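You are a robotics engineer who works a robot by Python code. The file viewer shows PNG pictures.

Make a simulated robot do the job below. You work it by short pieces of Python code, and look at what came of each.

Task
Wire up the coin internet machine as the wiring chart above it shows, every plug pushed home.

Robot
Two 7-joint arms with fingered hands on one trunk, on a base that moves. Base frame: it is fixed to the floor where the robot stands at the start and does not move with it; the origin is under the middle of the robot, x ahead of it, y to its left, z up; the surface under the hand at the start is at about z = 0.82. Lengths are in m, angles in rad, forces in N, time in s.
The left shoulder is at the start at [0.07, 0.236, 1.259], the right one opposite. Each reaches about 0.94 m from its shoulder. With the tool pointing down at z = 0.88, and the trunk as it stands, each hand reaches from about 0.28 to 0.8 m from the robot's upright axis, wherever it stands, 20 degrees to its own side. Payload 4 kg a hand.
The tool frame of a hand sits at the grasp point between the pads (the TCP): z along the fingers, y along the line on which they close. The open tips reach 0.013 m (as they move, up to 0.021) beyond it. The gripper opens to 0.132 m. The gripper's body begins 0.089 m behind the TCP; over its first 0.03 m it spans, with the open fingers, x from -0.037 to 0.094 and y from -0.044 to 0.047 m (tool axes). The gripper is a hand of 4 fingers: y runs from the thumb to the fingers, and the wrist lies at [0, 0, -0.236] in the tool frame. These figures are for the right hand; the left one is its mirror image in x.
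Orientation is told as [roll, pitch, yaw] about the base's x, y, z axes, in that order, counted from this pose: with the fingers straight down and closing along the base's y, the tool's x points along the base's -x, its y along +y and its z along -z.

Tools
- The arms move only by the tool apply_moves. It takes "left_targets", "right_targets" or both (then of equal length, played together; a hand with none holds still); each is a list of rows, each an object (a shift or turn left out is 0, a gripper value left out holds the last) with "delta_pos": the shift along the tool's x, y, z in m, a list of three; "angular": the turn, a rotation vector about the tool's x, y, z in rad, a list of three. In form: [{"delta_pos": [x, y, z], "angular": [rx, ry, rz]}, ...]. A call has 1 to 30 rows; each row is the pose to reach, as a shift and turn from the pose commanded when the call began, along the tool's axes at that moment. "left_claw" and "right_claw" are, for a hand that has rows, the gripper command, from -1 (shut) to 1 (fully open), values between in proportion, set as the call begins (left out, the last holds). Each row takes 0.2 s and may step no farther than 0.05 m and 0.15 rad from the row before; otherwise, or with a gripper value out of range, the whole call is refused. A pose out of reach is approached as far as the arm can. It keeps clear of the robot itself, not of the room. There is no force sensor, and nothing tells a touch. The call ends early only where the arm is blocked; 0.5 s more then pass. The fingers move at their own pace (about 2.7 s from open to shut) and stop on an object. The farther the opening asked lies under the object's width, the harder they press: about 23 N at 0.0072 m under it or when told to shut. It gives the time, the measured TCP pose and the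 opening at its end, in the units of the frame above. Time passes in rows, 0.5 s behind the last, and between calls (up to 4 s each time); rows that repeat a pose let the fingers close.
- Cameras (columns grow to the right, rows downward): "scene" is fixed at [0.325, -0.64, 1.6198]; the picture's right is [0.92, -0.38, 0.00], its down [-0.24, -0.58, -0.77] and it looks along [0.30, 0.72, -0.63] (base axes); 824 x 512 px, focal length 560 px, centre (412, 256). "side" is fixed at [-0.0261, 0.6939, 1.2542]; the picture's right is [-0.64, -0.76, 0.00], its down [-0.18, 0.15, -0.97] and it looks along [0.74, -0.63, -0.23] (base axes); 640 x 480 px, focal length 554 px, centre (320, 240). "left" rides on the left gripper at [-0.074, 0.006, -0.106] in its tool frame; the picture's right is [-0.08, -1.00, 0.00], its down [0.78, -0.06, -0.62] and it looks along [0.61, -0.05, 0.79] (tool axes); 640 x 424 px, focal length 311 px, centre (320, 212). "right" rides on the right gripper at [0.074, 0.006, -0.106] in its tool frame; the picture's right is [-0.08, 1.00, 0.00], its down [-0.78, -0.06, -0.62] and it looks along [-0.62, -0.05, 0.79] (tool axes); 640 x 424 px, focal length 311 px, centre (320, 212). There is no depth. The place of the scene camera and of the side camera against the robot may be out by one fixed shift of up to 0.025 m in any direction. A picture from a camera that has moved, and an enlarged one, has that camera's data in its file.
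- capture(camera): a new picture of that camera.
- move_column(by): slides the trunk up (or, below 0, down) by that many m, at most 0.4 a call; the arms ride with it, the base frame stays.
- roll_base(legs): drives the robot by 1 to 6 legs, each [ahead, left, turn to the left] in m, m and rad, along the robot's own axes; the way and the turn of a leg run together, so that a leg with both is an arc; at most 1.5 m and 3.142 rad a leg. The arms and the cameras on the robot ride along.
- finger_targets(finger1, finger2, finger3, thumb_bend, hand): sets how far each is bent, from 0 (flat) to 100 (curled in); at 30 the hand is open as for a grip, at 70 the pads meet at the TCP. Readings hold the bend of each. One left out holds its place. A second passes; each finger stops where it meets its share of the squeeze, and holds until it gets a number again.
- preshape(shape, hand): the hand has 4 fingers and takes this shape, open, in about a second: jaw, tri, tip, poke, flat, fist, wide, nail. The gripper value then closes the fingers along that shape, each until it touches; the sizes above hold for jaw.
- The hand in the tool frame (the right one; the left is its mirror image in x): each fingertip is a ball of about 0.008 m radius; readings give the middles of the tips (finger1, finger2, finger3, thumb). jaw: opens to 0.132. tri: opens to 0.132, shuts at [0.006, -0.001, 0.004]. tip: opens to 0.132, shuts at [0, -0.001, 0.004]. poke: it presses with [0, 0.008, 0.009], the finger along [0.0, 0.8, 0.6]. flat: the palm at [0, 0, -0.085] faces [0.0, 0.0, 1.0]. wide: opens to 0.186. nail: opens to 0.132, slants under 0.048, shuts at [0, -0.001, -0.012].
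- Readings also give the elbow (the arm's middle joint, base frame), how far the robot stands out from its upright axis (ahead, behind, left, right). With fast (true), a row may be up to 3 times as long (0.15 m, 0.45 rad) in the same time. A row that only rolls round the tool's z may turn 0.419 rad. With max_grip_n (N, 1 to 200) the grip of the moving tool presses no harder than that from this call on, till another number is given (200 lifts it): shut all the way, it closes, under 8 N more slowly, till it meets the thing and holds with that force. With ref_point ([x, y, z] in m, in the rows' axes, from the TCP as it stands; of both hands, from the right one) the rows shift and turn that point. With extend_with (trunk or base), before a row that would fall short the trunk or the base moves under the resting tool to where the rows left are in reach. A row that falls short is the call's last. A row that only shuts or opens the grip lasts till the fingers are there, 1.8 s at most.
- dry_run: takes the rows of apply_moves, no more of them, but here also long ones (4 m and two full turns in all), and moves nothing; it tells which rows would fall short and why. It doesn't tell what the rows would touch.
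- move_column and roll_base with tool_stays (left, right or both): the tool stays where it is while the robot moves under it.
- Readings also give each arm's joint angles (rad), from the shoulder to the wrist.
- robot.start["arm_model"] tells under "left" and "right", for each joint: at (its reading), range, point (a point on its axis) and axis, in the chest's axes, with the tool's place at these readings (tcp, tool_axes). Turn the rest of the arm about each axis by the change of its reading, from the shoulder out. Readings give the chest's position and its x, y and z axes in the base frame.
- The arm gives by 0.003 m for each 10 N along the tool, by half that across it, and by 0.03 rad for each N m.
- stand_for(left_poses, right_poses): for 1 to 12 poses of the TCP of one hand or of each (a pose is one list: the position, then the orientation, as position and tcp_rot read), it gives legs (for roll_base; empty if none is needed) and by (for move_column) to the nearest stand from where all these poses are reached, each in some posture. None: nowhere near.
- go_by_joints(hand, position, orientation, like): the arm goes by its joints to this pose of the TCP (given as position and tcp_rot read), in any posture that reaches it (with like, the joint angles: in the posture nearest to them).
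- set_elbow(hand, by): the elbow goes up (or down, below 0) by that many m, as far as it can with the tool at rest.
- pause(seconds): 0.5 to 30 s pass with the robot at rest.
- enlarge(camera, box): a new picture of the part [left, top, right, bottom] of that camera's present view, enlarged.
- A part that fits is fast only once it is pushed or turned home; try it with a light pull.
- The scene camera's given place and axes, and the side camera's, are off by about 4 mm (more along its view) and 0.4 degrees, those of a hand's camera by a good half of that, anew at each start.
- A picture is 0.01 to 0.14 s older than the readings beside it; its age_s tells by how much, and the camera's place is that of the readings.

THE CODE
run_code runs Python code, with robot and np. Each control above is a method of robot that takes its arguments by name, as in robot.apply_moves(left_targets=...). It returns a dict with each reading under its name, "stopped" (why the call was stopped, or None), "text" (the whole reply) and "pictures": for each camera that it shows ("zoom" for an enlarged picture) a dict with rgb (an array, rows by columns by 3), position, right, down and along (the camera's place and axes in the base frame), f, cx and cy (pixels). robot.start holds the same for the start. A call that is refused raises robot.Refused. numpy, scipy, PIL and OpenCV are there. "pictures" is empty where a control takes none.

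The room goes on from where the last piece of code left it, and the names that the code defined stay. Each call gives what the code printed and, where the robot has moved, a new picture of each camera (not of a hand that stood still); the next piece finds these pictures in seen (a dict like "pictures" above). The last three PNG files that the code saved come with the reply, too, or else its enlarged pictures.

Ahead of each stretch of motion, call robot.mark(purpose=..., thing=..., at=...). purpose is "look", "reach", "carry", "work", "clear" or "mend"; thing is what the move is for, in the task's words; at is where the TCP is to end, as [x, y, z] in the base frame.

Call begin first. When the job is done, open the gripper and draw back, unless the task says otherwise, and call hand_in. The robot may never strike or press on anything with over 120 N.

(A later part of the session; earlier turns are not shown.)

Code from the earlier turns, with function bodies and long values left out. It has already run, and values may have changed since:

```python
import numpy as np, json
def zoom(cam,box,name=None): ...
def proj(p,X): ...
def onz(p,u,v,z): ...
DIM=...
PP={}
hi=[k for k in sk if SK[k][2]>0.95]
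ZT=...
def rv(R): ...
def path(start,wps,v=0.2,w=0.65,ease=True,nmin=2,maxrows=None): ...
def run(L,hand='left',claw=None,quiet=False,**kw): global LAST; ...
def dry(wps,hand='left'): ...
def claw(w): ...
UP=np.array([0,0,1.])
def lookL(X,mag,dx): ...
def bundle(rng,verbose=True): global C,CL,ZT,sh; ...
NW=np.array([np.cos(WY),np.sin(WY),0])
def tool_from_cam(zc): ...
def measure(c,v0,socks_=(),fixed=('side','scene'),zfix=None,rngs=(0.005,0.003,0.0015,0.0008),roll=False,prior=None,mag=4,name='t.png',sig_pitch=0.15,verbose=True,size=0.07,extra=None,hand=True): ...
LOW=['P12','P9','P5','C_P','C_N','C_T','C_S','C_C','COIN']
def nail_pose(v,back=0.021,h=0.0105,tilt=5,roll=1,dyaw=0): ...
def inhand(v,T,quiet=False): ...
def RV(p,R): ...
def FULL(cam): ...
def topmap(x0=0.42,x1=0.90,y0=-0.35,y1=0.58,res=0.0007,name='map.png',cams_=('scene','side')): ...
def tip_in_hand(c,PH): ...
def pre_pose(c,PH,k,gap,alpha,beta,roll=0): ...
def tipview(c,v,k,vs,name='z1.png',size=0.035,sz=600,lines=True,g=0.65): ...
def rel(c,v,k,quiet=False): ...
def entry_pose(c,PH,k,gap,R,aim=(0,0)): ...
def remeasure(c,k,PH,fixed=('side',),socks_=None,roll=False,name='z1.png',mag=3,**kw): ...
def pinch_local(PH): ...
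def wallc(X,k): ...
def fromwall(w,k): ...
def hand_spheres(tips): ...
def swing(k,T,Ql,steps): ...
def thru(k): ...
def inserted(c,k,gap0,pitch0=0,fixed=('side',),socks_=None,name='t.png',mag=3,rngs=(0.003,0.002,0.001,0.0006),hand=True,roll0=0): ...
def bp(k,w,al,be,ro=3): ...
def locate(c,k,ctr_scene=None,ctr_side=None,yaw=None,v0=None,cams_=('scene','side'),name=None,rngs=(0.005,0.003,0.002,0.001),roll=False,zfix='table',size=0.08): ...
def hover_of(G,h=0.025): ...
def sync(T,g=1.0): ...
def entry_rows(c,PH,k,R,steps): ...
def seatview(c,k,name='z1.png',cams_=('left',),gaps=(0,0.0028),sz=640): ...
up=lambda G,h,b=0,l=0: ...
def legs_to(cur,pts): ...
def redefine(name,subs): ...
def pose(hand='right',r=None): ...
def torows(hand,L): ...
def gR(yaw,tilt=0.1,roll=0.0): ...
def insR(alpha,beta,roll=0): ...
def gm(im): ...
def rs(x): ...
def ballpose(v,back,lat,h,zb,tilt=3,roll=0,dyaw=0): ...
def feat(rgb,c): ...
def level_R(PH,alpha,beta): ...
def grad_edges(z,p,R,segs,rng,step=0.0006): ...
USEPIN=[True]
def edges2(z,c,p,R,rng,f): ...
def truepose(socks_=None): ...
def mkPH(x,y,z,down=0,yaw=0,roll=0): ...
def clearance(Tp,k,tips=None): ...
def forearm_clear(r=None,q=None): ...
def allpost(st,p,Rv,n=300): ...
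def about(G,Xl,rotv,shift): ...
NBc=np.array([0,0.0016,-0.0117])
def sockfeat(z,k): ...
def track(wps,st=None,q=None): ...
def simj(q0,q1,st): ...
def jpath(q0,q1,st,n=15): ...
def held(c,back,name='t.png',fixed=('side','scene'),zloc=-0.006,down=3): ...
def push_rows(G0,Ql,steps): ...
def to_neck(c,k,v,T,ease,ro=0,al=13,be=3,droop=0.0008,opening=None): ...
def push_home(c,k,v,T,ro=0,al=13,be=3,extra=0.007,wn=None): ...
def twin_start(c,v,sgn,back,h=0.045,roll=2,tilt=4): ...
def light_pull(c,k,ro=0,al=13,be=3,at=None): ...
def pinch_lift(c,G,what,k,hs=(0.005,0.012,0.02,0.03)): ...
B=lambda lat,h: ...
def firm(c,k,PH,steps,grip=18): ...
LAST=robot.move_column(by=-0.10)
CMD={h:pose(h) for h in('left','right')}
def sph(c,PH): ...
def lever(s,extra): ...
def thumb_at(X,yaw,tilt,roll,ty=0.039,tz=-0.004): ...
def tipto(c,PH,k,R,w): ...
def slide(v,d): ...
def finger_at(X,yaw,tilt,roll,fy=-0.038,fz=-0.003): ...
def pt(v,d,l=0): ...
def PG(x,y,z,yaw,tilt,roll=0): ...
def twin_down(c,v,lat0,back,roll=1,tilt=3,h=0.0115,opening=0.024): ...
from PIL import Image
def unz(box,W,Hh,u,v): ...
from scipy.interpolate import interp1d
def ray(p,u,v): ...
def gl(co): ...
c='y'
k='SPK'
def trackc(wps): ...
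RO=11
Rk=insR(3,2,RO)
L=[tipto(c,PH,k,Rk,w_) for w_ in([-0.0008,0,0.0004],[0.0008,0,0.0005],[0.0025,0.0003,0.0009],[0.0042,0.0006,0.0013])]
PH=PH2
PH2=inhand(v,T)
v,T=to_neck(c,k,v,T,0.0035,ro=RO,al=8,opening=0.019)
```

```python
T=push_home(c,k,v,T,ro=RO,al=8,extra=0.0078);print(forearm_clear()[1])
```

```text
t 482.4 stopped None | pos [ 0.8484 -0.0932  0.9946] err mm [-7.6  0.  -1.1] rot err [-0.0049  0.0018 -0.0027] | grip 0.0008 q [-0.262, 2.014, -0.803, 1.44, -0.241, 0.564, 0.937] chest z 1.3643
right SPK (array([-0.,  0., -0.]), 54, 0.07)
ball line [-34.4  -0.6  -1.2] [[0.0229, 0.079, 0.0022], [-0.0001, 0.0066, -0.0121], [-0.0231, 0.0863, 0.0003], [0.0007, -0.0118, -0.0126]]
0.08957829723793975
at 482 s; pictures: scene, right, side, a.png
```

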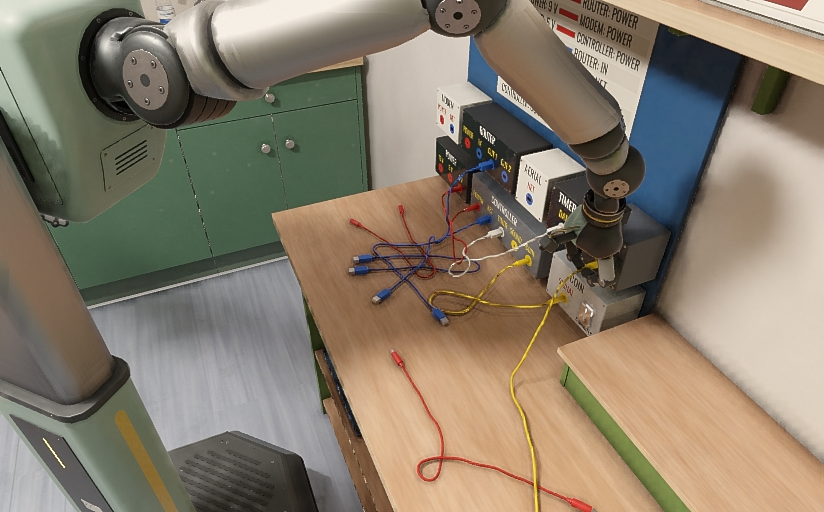

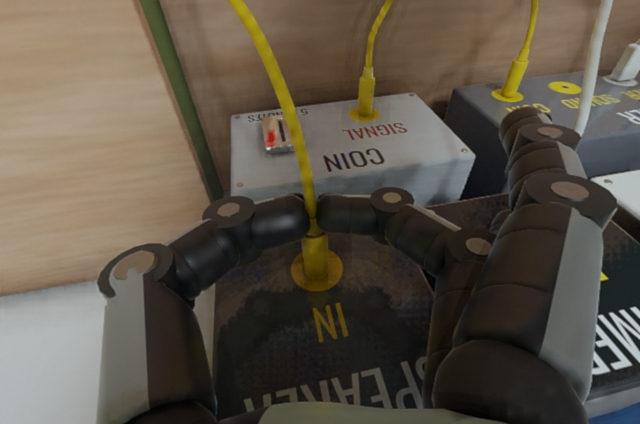

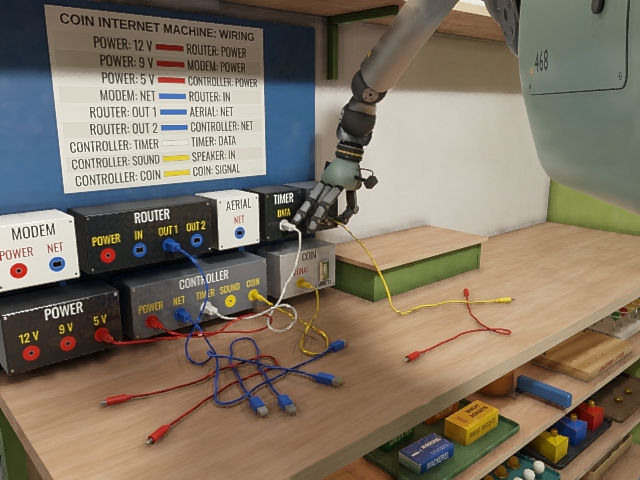

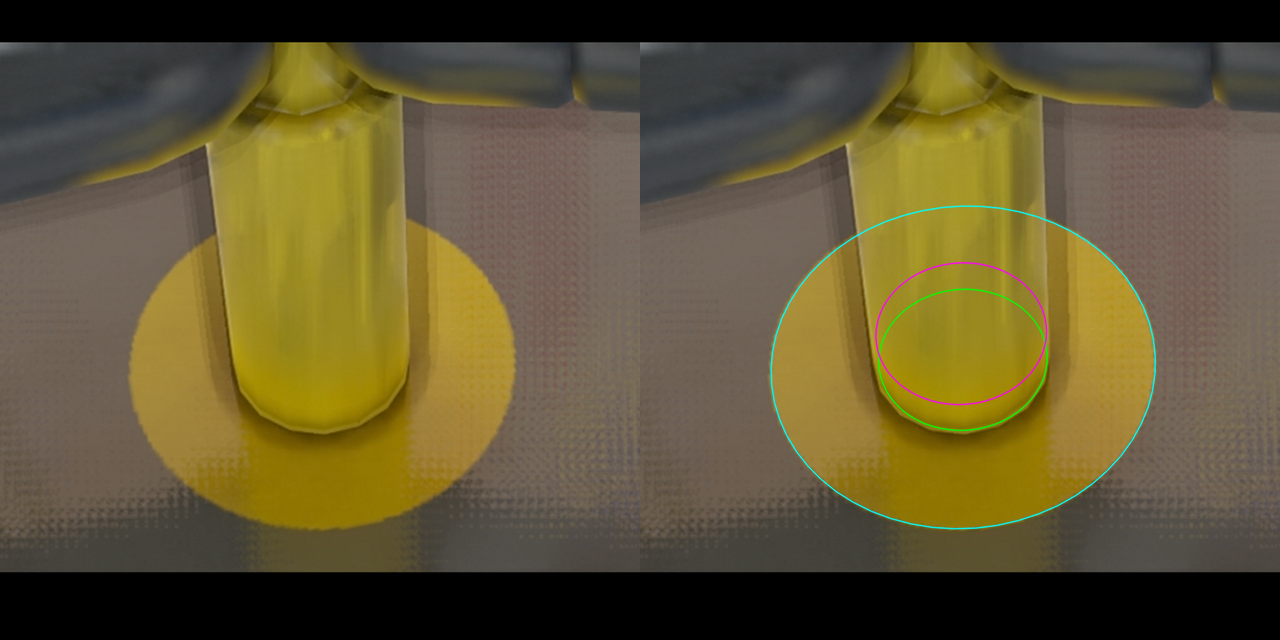

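```python
G0=light_pull(c,k,ro=RO,al=8)
seatview(c,k,'a.png');T=truepose();print(np.round(wallc(T[0]+T[1]@NBc,k)*1e3,1))
a=zoom('side',[440,270,540,345],'z2.png')
Fd=FULL('side');print(onz(Fd,512,299.5,ZT+0.005),onz(Fd,498,301.5,ZT+0.005))
```

```text
right SPK (array([ 0., -0.,  0.]), 53, 0.06)
[-35.3   0.2  -0.8]
[ 0.5931 -0.4138  0.8251] [ 0.6058 -0.3777  0.8251]
at 483 s; pictures: scene, side, a.png, z2.png
```

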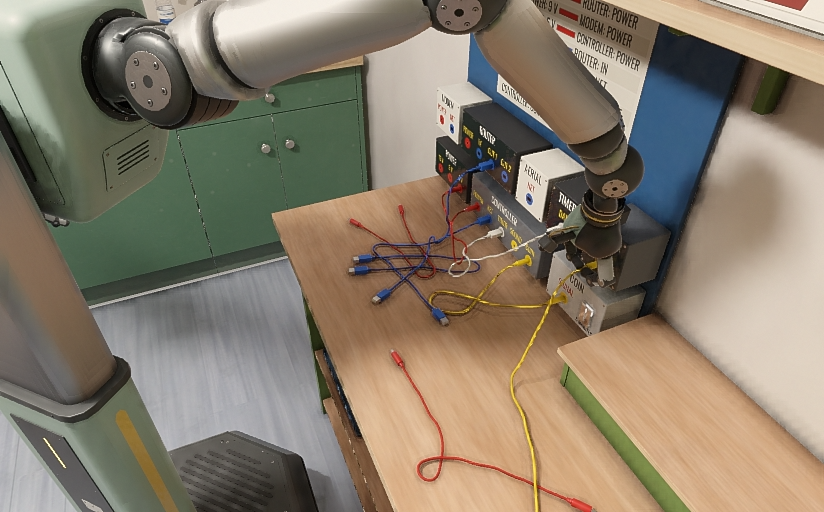

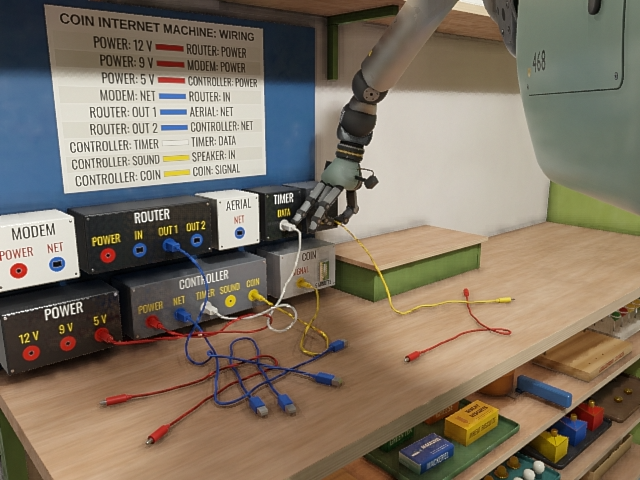

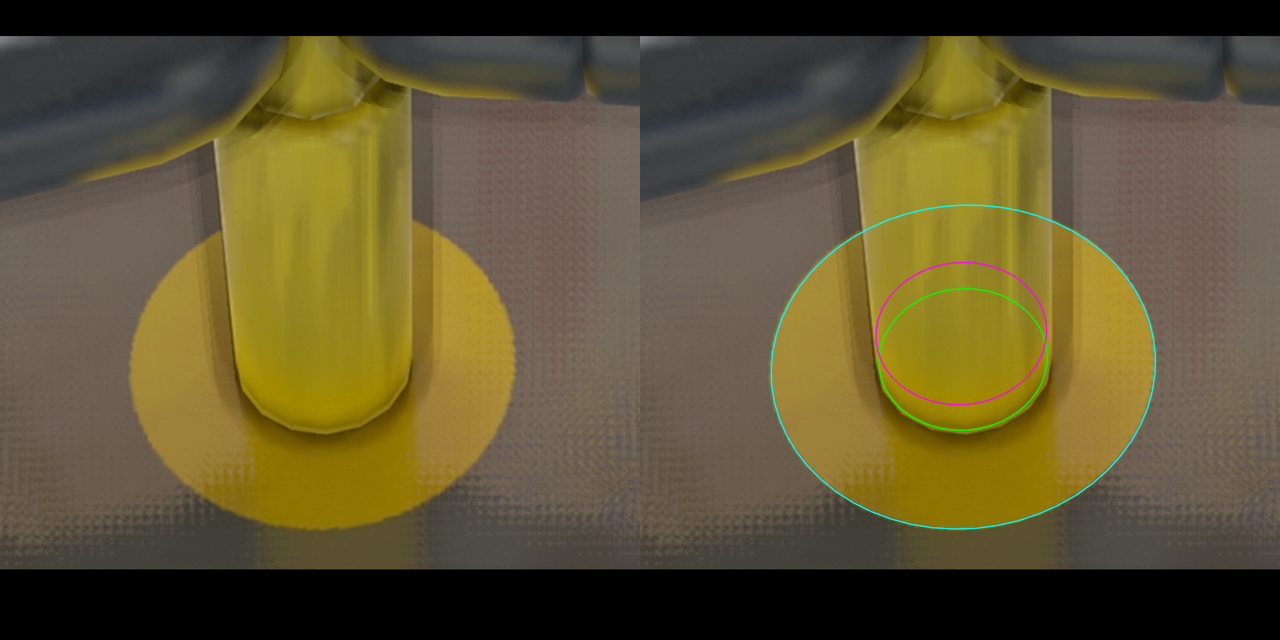

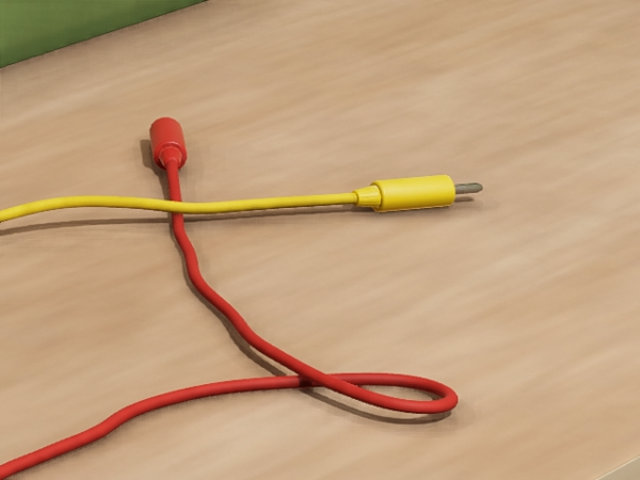

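```python
USEPIN[0]=True
i1=locate('y','Y2b',v0=np.array([0.594,-0.411,0.8254,np.radians(-110),0,0]),cams_=('side',))
i2=locate('r','R2b',ctr_scene=(581,504),yaw=-40,cams_=('side','scene'))
Image.fromarray(np.hstack([i1,i2])).save('t.png')
v=PP['Y2b'].copy();H=ballpose(v,0.0235,0,0.035,-0.012,4.5,3);G=ballpose(v,0.0235,0,0.009,-0.012,4.5,3)
W=[up(G0,0.024,0.012),PG(0.77,-0.16,1.045,-15,8,8),PG(0.66,-0.30,0.96,-70,6,5),H,G];print(dry(W));print(trackc(W))
for x_ in(0.023,-0.023):
    for y_,z_ in((0.1,-0.011),(0.086,0.0)): print(G[0]+G[1]@np.array([x_,-y_,z_]))
```

```text
Y2b [ 0.595  -0.4081  0.8255] [-117.6   -0.5    0. ] [(46, 0.06)]
R2b [ 0.696  -0.3838  0.8251] [-50.8   1.3   0. ] [(32, 0.24), (79, 0.1)]
every row is in reach
right fingertips at the last pose, as now bent (base frame): [[0.686, -0.404, 0.817], [0.612, -0.389, 0.83], [0.672, -0.448, 0.824], [0.596, -0.381, 0.83]]
(array([ 0.68,  1.71, -2.39,  1.28,  0.09,  0.31,  2.79]), 'margin', np.float64(0.17), 'shelf', 0.082, 0.224)
[ 0.6845 -0.4544  0.8352]
[ 0.6723 -0.449   0.8235]
[ 0.706  -0.4139  0.8316]
[ 0.6937 -0.4084  0.8199]
at 483 s; pictures: scene, side, t.png
```

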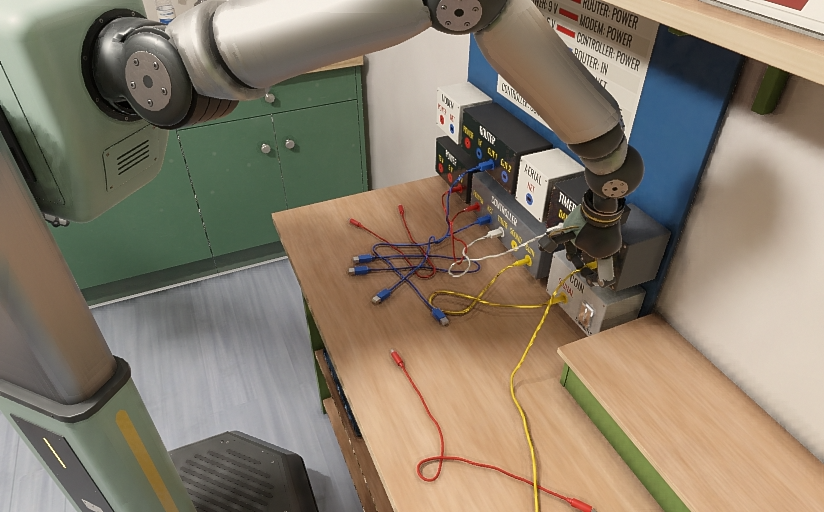

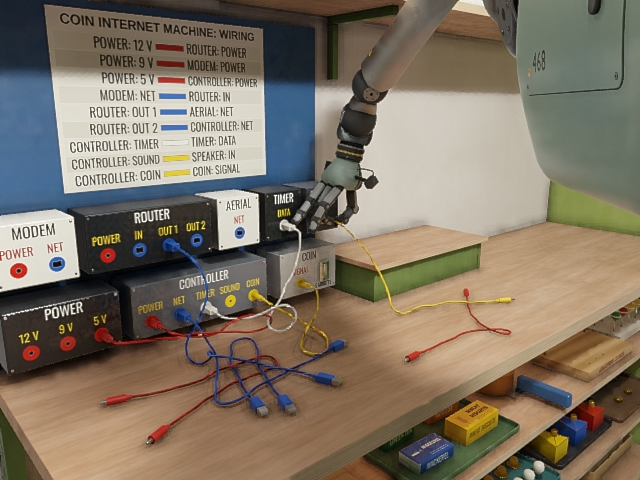

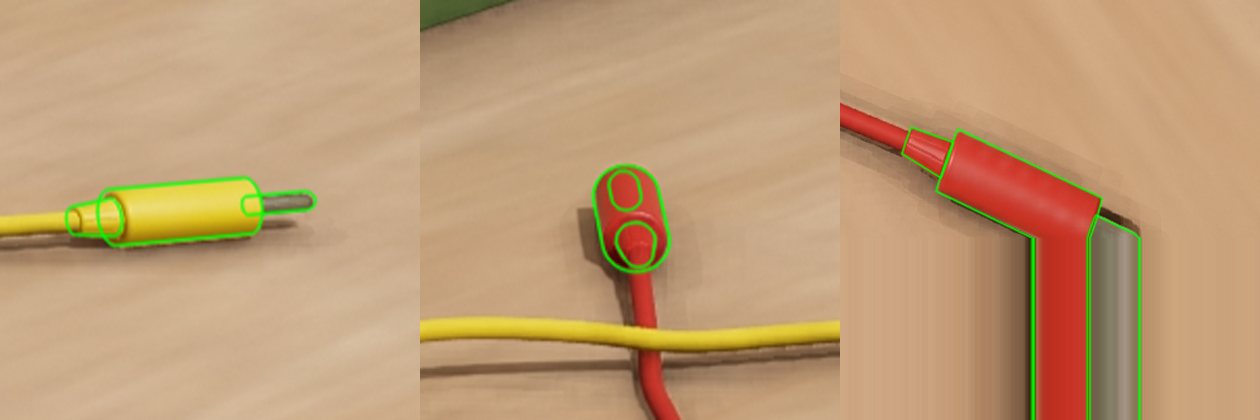

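```python
robot.mark(purpose='clear',thing='yellow plug in SPEAKER IN socket',at=W[0][0].tolist())
run([G0]*2+[up(G0,0.008,0.003),up(G0,0.02,0.01)],claw=claw(0.024),max_grip_n=200,quiet=True)
robot.mark(purpose='reach',thing='other plug of the speaker lead',at=G[0].tolist())
run(path(CMD['right'],W[1:4],v=0.2,w=0.7))
k='C_S'
v,T,vs=measure(c,v,LOW+hi,fixed=('side',),zfix=ZT+DIM[c][2]/2,mag=3)
```

```text
t 489.2 stopped None | pos [ 0.6052 -0.3878  0.8427] err mm [-1.7  1.1 -0.5] rot err [ 0.0002  0.0016 -0.0031] | grip 0.0245 q [0.639, 1.805, -2.272, 1.356, 0.0, 0.321, 2.709] chest z 1.3633
plug [ 0.5945 -0.4073  0.8258] [-116.9   -0.2   -0. ] [('right', 116, 0.16), ('side', 53, 0.18)] sockets []
tcp [ 0.6053 -0.388   0.8431] vs cmd mm [-1.5  0.9 -0.1] [-0.0007  0.0025 -0.0026]
at 489 s; pictures: scene, right, side, t.png
```

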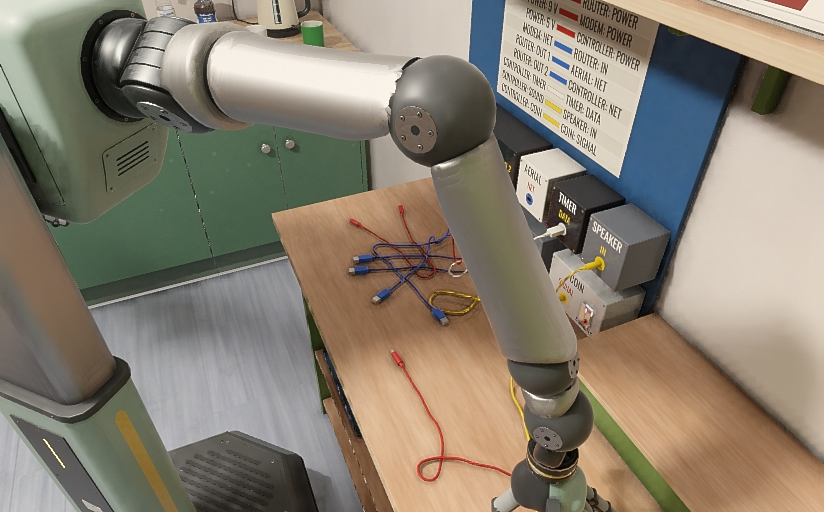

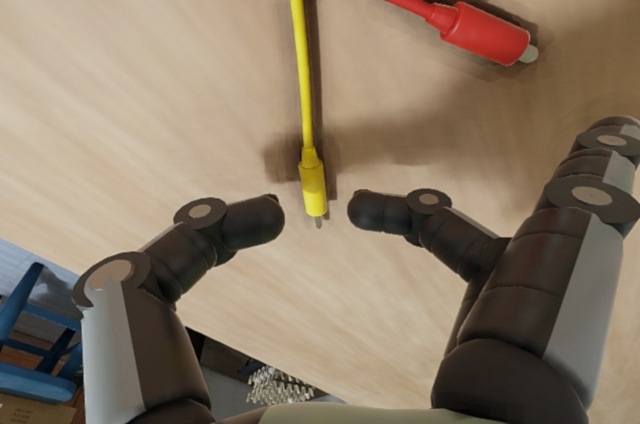

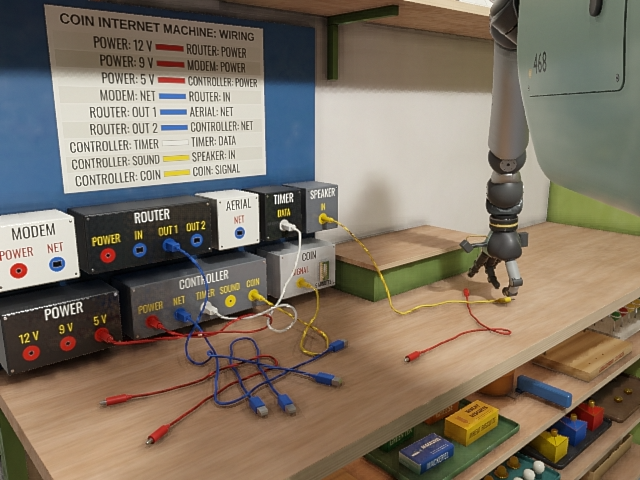

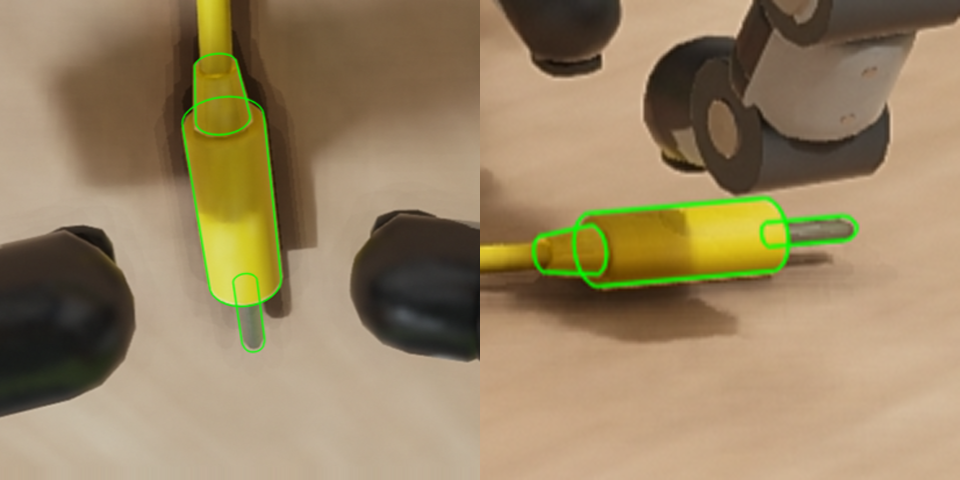

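```python
sync(T,0.7);v[4]=0
G=ballpose(v,0.0235,0,0.0088,-0.012,4.5,3)
run(path(CMD['right'],[G],v=0.04,nmin=4))
pinch_lift(c,G,'yellow plug',k)
v,T,PH=held(c,0.0235,fixed=('side',))
```

```text
t 490.9 stopped None | pos [ 0.6061 -0.3876  0.8182] err mm [-0.1  0.3  1.2] rot err [-0.0039 -0.0041 -0.0051] | grip 0.0245 q [0.663, 1.714, -2.384, 1.297, 0.099, 0.3, 2.782] chest z 1.3633
t 494.4 stopped None | pos [ 0.6058 -0.3859  0.8474] err mm [-0.4  2.   0.4] rot err [-0.0039 -0.0041 -0.0071] | grip 0.0052 q [0.63, 1.82, -2.251, 1.377, -0.012, 0.307, 2.688] chest z 1.3633
[[0.0233, 0.0816, 0.0023], [-0.0003, 0.0095, -0.0102], [-0.0227, 0.0909, -0.0032], [-0.0002, -0.0147, -0.0124]] [22.0, 74.0, 12.0, 90.0]
plug [ 0.5919 -0.4056  0.8545] [-117.6    1.9   -0. ] [('right', 86, 0.08), ('side', 11, 0.16)] sockets []
tcp [ 0.605  -0.3859  0.8477] vs cmd mm [-1.2  2.   0.7] [-0.0046 -0.0048 -0.0062]
in hand: shoulder [24.   2.3 -5. ] axis at pinch (y,z) mm [ 2.1 -7.8] nose-down 6.5 yaw(to fingers) 0.5
at 494 s; pictures: scene, right, side, t.png
```

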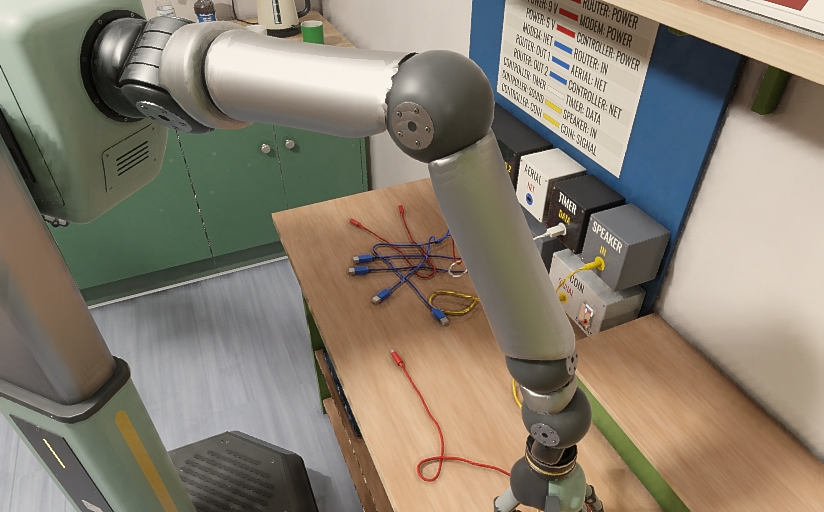

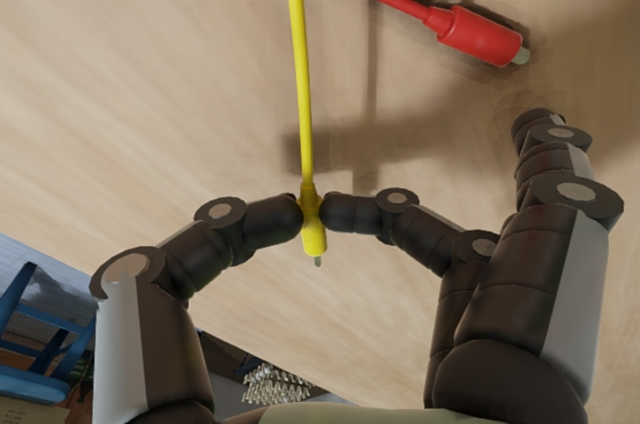

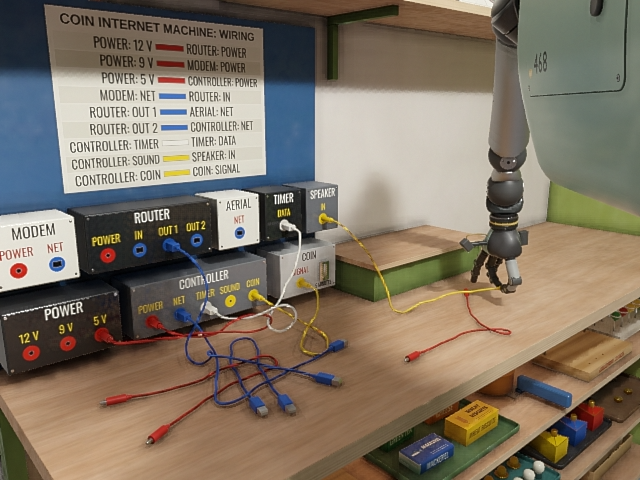

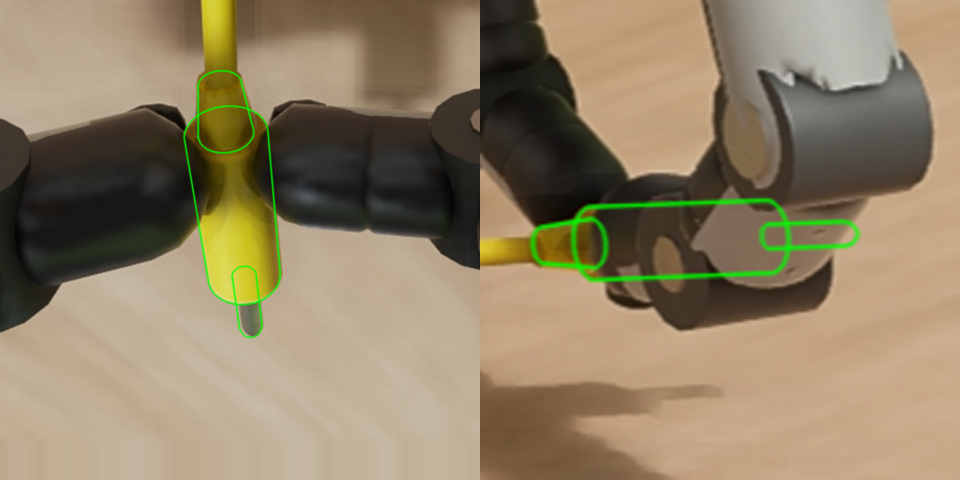

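```python
W=[PG(0.635,-0.35,0.895,-75,6,5),PG(0.665,-0.27,0.925,-30,8,6),PG(0.665,-0.15,0.935,5,10,8),PG(0.675,-0.02,0.935,20,10,8)]
print(dry(W));print(trackc(W))
run(path(CMD['right'],W,v=0.14,w=0.6))
a=zoom('side',[180,200,480,400],'z2.png')
```

```text
every row is in reach
right fingertips at the last pose, as now bent (base frame): [[0.626, 0.05, 0.941], [0.671, -0.013, 0.948], [0.665, 0.072, 0.955], [0.678, -0.035, 0.946]]
(array([ 0.02,  2.03, -1.08,  2.06, -0.23,  0.02,  0.69]), 'margin', np.float64(0.35), 'shelf', 0.166, 0.166)
t 499.8 stopped None | pos [ 0.6746 -0.0187  0.9356] err mm [-0.4  1.3  0.6] rot err [ 0.0031 -0.0055  0.0017] | grip 0.0051 q [0.105, 2.023, -1.136, 2.075, -0.262, 0.007, 0.67] chest z 1.3638
at 500 s; pictures: scene, right, side, z2.png
```

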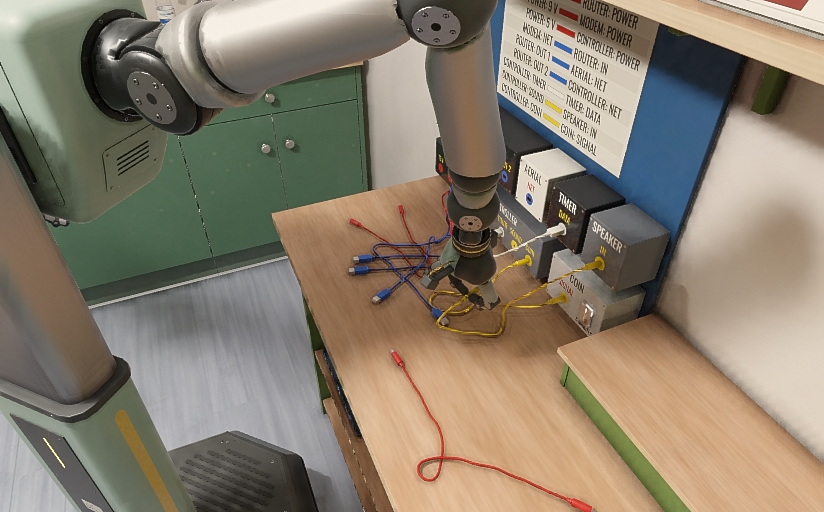

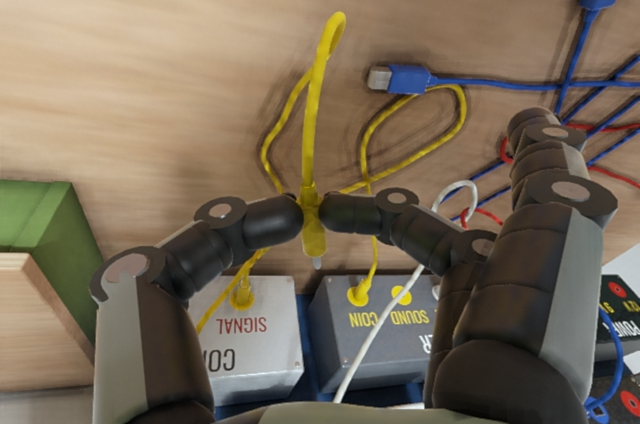

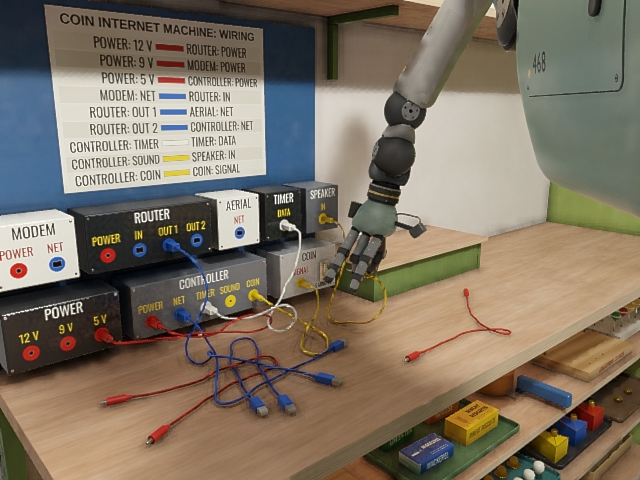

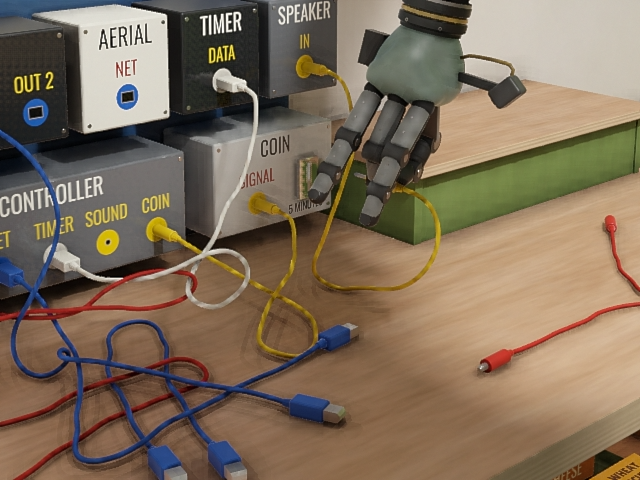

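```python
Fd=FULL('side');Fr=FULL('right');Fs=FULL('scene')
def tri(FA,ptsA,FB,ptsB,zr=(0.82,1.03),tol=2.0):
    B_=np.array(ptsB,float);B_=interp1d(np.arange(len(B_)),B_,axis=0)(np.linspace(0,len(B_)-1,500))
    for q_ in ptsA:
        o_,d_=ray(FA,*q_);ts=np.linspace(0.05,1.4,2700);X_=o_+np.outer(ts,d_);X_=X_[(X_[:,2]>zr[0])&(X_[:,2]<zr[1])&(X_[:,0]<0.87)]
        e_=np.linalg.norm(proj(FB,X_)[:,None]-B_[None],axis=2).min(1)
        print(q_,[np.round(X_[i],3).tolist() for i in range(1,len(X_)-1) if e_[i]<=e_[i-1] and e_[i]<=e_[i+1] and e_[i]<tol])
sdp=[unz([180,200,480,400],640,480,*q_) for q_ in [(245,87),(256,105),(252,150),(240,185),(222,215),(205,252),(192,280),(190,298),(210,307),(240,292),(248,272),(235,255),(210,252),(180,265),(140,274),(100,279),(78,270)]]
tri(Fr,[(338,400),(352,370),(365,345),(378,322),(390,305),(405,288),(420,268),(435,207),(450,187),(470,183),(475,200),(465,220)],Fd,sdp)
v,T,PH=held(c,0.0235)
```

```text
(338, 400) [[0.809, 0.026, 0.984]]
(352, 370) [[0.799, 0.036, 0.969]]
(365, 345) [[0.79, 0.046, 0.956]]
(378, 322) [[0.784, 0.057, 0.943]]
(390, 305) [[0.779, 0.068, 0.933]]
(405, 288) [[0.774, 0.083, 0.922], [0.775, 0.083, 0.921]]
(420, 268) [[0.769, 0.099, 0.907], [0.769, 0.1, 0.906], [0.854, 0.173, 0.849]]
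(435, 207) [[0.726, 0.101, 0.879], [0.755, 0.133, 0.849]]
(450, 187) [[0.715, 0.115, 0.866], [0.717, 0.116, 0.864], [0.717, 0.117, 0.864], [0.719, 0.119, 0.862], [0.719, 0.12, 0.861], [0.72, 0.121, 0.86], [0.72, 0.121, 0.86], [0.721, 0.122, 0.859], [0.721, 0.123, 0.859], [0.722, 0.123, 0.858]]
(470, 183) [[0.704, 0.122, 0.873], [0.708, 0.127, 0.868], [0.708, 0.128, 0.868], [0.709, 0.129, 0.867], [0.709, 0.129, 0.867], [0.71, 0.13, 0.866], [0.71, 0.131, 0.865], [0.711, 0.132, 0.864], [0.711, 0.132, 0.864], [0.711, 0.133, 0.863]]
(475, 200) [[0.706, 0.117, 0.89], [0.73, 0.152, 0.862]]
(465, 220) [[0.721, 0.116, 0.896], [0.744, 0.145, 0.874]]
plug [ 0.6978 -0.0147  0.9441] [19.  -5.9 -0. ] [('right', 88, 0.09), ('side', 11, 0.11), ('scene', 42, 0.2)] sockets ['C_S', 'C_C', 'COIN']
tcp [ 0.6744 -0.0194  0.9355] vs cmd mm [-0.6  0.6  0.5] [ 0.0029 -0.0068 -0.0005]
in hand: shoulder [24.8  2.3 -4.6] axis at pinch (y,z) mm [ 2.2 -6.5] nose-down 4.4 yaw(to fingers) 0.2
at 500 s; pictures: t.png
```

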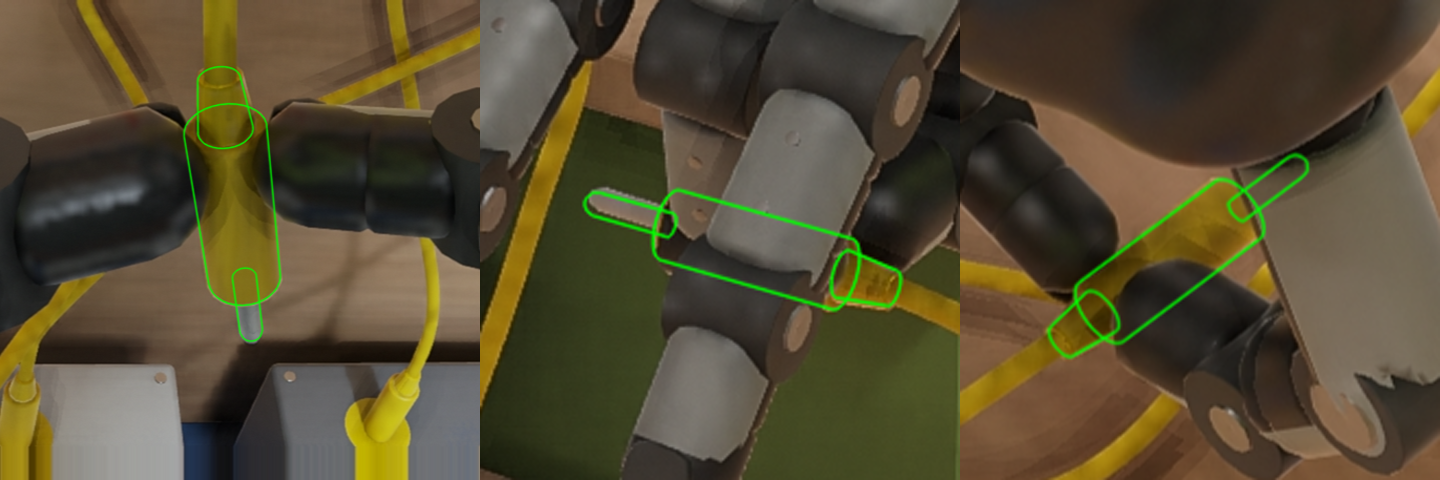

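```python
RO=10;Rk=insR(8,3,RO);PRE=entry_pose(c,PH,k,0.009,Rk)
W=[PG(0.705,0.07,0.945,28,11,9),PG(0.76,0.128,0.943,18,10,10),(PRE[0]-NW*0.018+UP*0.045,insR(9,6,RO)),(PRE[0]-NW*0.004+UP*0.014,Rk),PRE]
print(dry(W));print(trackc(W),[clearance(w_,k) for w_ in W[2:]])
run(path(CMD['right'],W,v=0.10,w=0.5))
v,T,PH=remeasure(c,k,PH,fixed=('side','scene'))
```

```text
every row is in reach
right fingertips at the last pose, as now bent (base frame): [[0.8, 0.229, 0.874], [0.827, 0.156, 0.877], [0.845, 0.24, 0.887], [0.828, 0.133, 0.875]]
(array([ 0.48,  1.15, -0.65,  1.3 , -1.12, -0.26,  0.59]), 'margin', np.float64(0.27), 'shelf', 0.16, 0.25) [(0.0355, 12), (0.0224, 12), (0.0184, 12)]
t 503.6 stopped None | pos [0.828  0.1496 0.8637] err mm [-0.6  0.9  0.3] rot err [-0.0023  0.0014  0.0033] | grip 0.0048 q [0.41, 1.131, -0.524, 1.307, -1.164, -0.3, 0.564] chest z 1.3625
plug [0.8528 0.147  0.8716] [ 3.7 -7.2 -0. ] [('right', 86, 0.22), ('side', 19, 0.25), ('scene', 25, 0.08)] sockets ['C_T', 'C_S', 'C_C']
tcp [0.8292 0.1486 0.8639] vs cmd mm [ 0.6 -0.2  0.4] [-0.0009 -0.0004  0.0029]
in hand: shoulder [24.3  2.  -4.9] axis at pinch (y,z) mm [ 2.2 -5.2] nose-down 0.8 yaw(to fingers) -0.5
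tip gap 9.0  tip off (left,up) -0.19 1.07 | axis hits wall at (left,up) 0.19 2.22 | shoulder gap 22.9 | nose-up 7.2 left 2.4 roll -0.0
at 504 s; pictures: scene, right, side, z1.png
```

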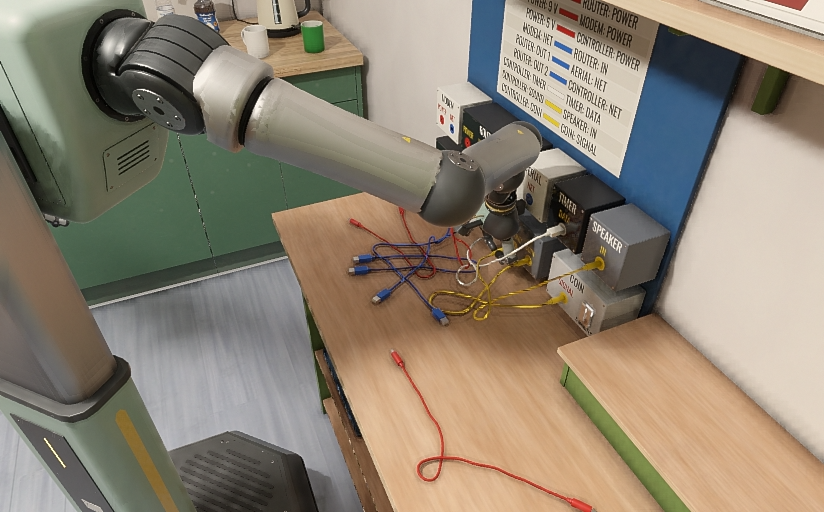

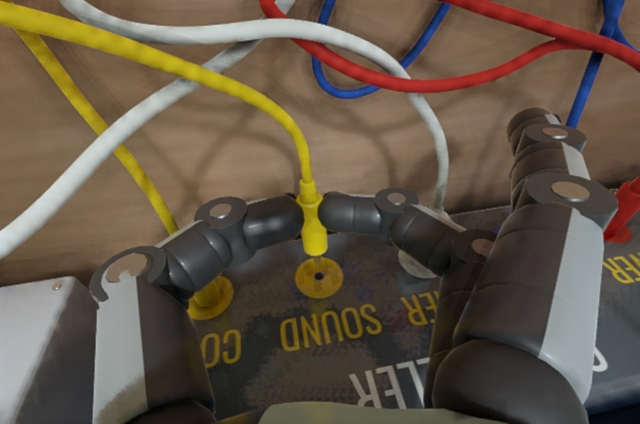

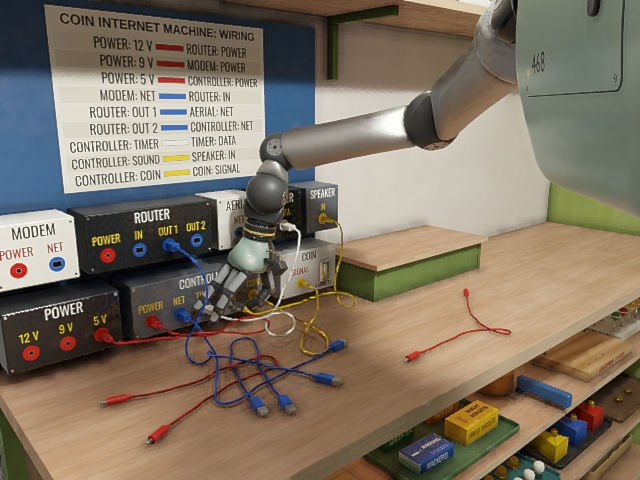

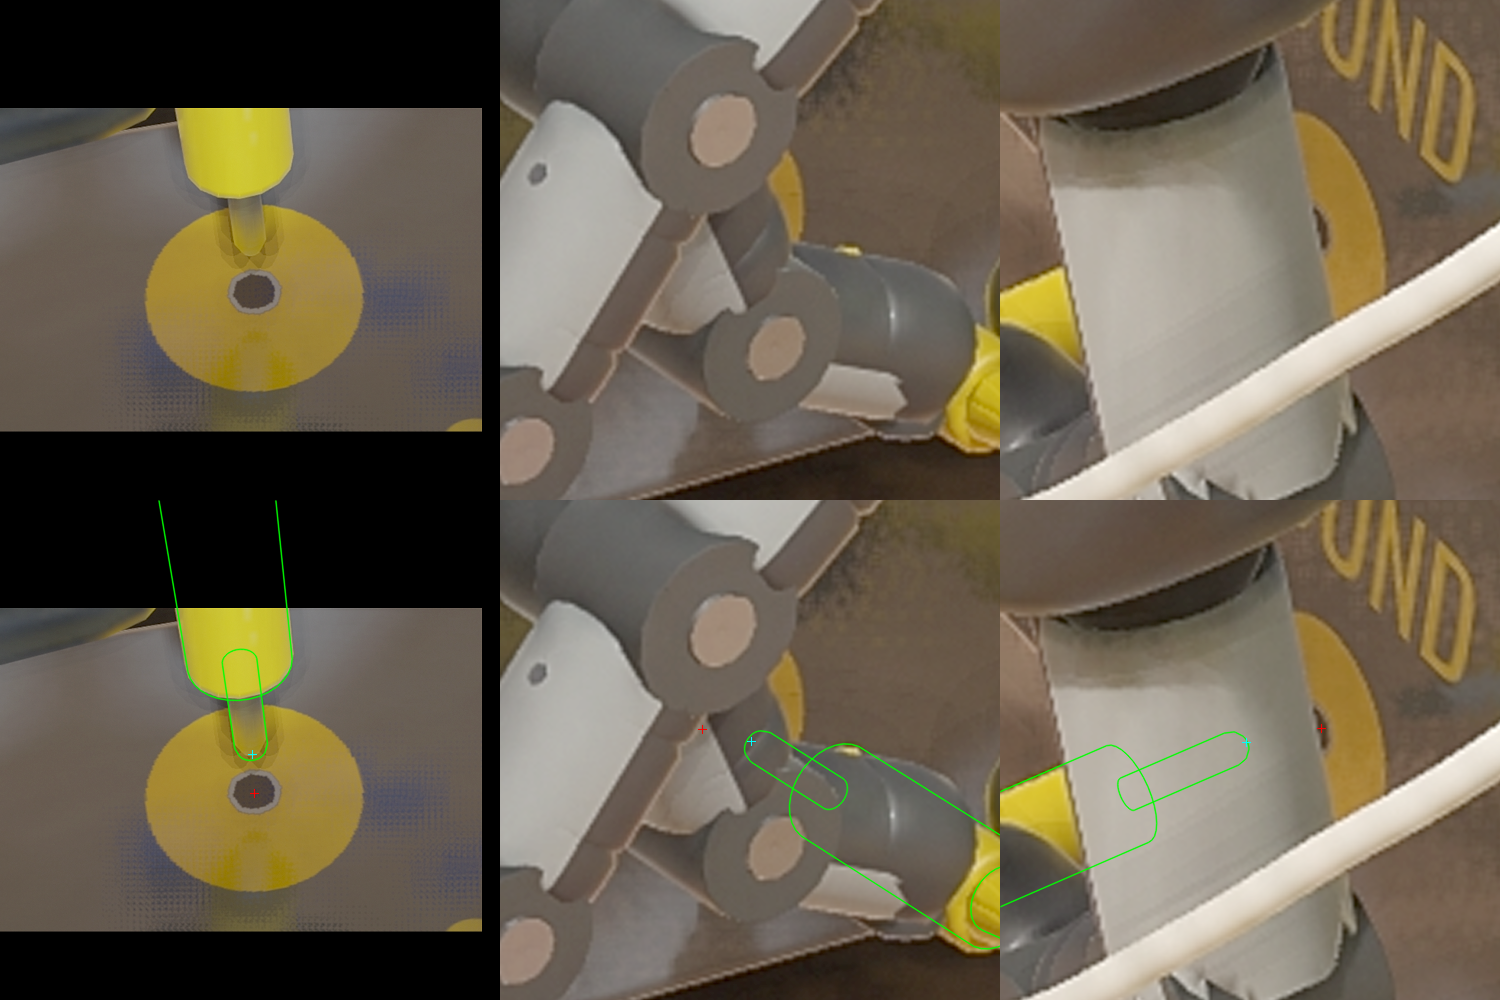

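```python
USEPIN[0]=False
PHa=mkPH(24.3,2.2,-4.8,4,0,0);Tn=truepose();v0=RV(Tn[0]+Tn[1]@PHa[0],Tn[1]@PHa[1]);v0[5]=0
v,T,vs=measure(c,v0,LOW+hi,('side','scene'),mag=3,rngs=(0.001,0.0007,0.0005),sig_pitch=0.3,name='t.png');PHb=inhand(v,T);rel(c,v,k)
USEPIN[0]=True
tipview(c,v,k,vs[:1],'z1.png',size=0.03,sz=500)
```

```text
    if c in'bw' and z['cam']=='right' and R[2,2]>0.7 and rng<0.0016:
        Lb,wb,hb,Lp,wp,hp=DIM[c][:6];w=wb/2-0.0015
        segs=[((-0.00035,-w,hb/2-0.00035),(-0.00035,w,hb/2-0.00035))]
        segs+=[((0.0035,s_*(wp/2-0.0002),hp/2),(Lp-0.0028,s_*(wp/2-0.0002),hp/2)) for s_ in(-1,1)] if USEPIN[0] else []
        X2,N2,T2=grad_edges(z,p,R,segs,min(max(rng,0.0007),0.0015),step=0.00015);keep=X[:,0]<-0.0012 if len(X) else np.zeros(0,bool)
        X,N,tg=np.r_[X[keep],X2],np.r_[N[keep],N2],np.r_[tg[keep],T2]
    return X,N,tg

plug [0.8527 0.1469 0.8717] [ 3.7 -7.5 -0. ] [('right', 82, 0.21), ('side', 15, 0.32), ('scene', 26, 0.05)] sockets ['C_T', 'C_S', 'C_C']
tcp [0.829  0.1486 0.864 ] vs cmd mm [ 0.4 -0.2  0.6] [-0.0012 -0.0004  0.0021]
in hand: shoulder [24.4  2.1 -4.8] axis at pinch (y,z) mm [ 2.3 -5. ] nose-down 0.6 yaw(to fingers) -0.6
tip gap 9.2  tip off (left,up) -0.19 1.22 | axis hits wall at (left,up) 0.19 2.43 | shoulder gap 23.0 | nose-up 7.5 left 2.4 roll -0.0
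at 504 s; pictures: t.png, z1.png
```

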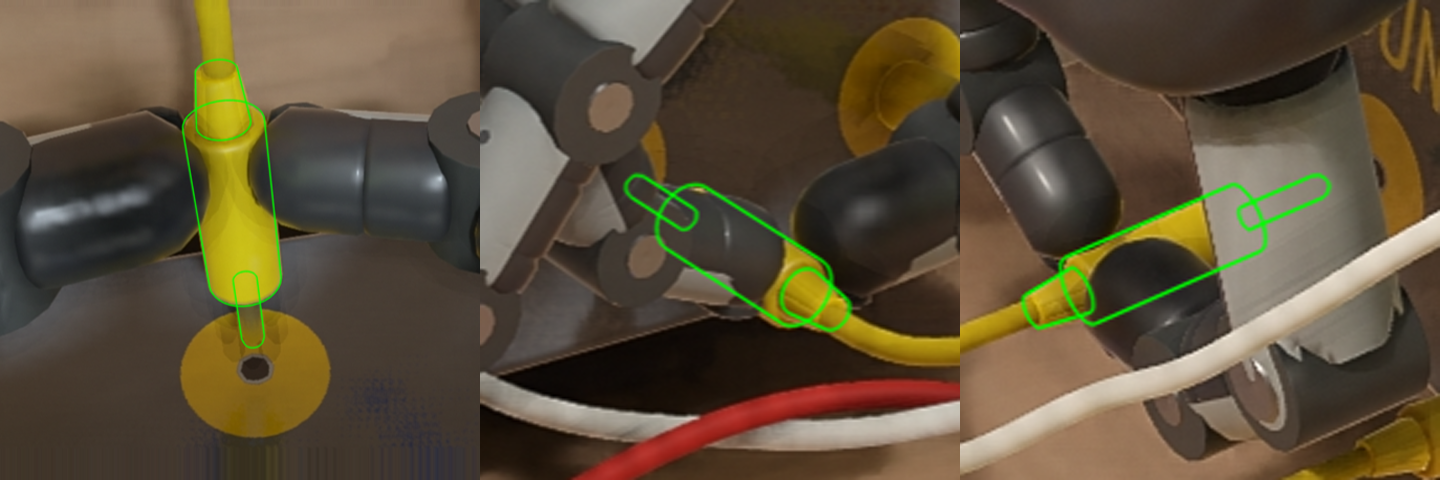

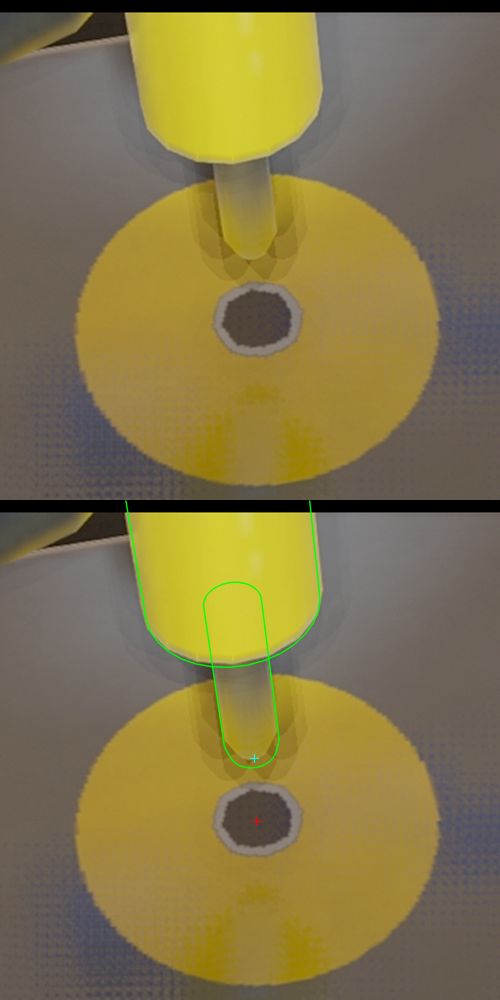

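```python
PH=mkPH(24.2,2.2,-4.5,2,-0.5,0);sync(T,0.7);Rk=insR(6.5,3,RO)
L=[tipto(c,PH,k,Rk,w_) for w_ in([-0.0065,0,0.0002],[-0.004,0,0.0002],[-0.0022,0,0.0002])]
print([clearance(l,k) for l in L]);run(L)
v,T,PH=remeasure(c,k,PH,fixed=('side','scene'),rngs=(0.001,0.0007,0.0005))
```

```text
[(0.0128, 12), (0.0103, 12), (0.0085, 12)]
t 504.6 stopped None | pos [0.8367 0.1499 0.8637] err mm [ 0.8  1.  -1. ] rot err [-0.0013 -0.0054 -0.0012] | grip 0.0048 q [0.464, 1.107, -0.536, 1.236, -1.201, -0.293, 0.527] chest z 1.3625
plug [0.8608 0.1467 0.8729] [ 3.5 -7.1 -0. ] [('right', 69, 0.19), ('side', 19, 0.25), ('scene', 27, 0.08)] sockets ['C_S', 'C_C']
tcp [0.8373 0.1484 0.8648] vs cmd mm [ 1.4 -0.4  0.1] [-0.002 -0.006 -0.002]
in hand: shoulder [24.1  2.  -5.7] axis at pinch (y,z) mm [ 2.2 -5.6] nose-down -0.3 yaw(to fingers) -0.5
tip gap 1.1  tip off (left,up) -0.66 2.29 | axis hits wall at (left,up) -0.61 2.42 | shoulder gap 15.0 | nose-up 7.1 left 2.2 roll -0.0
at 505 s; pictures: scene, right, side, z1.png
```

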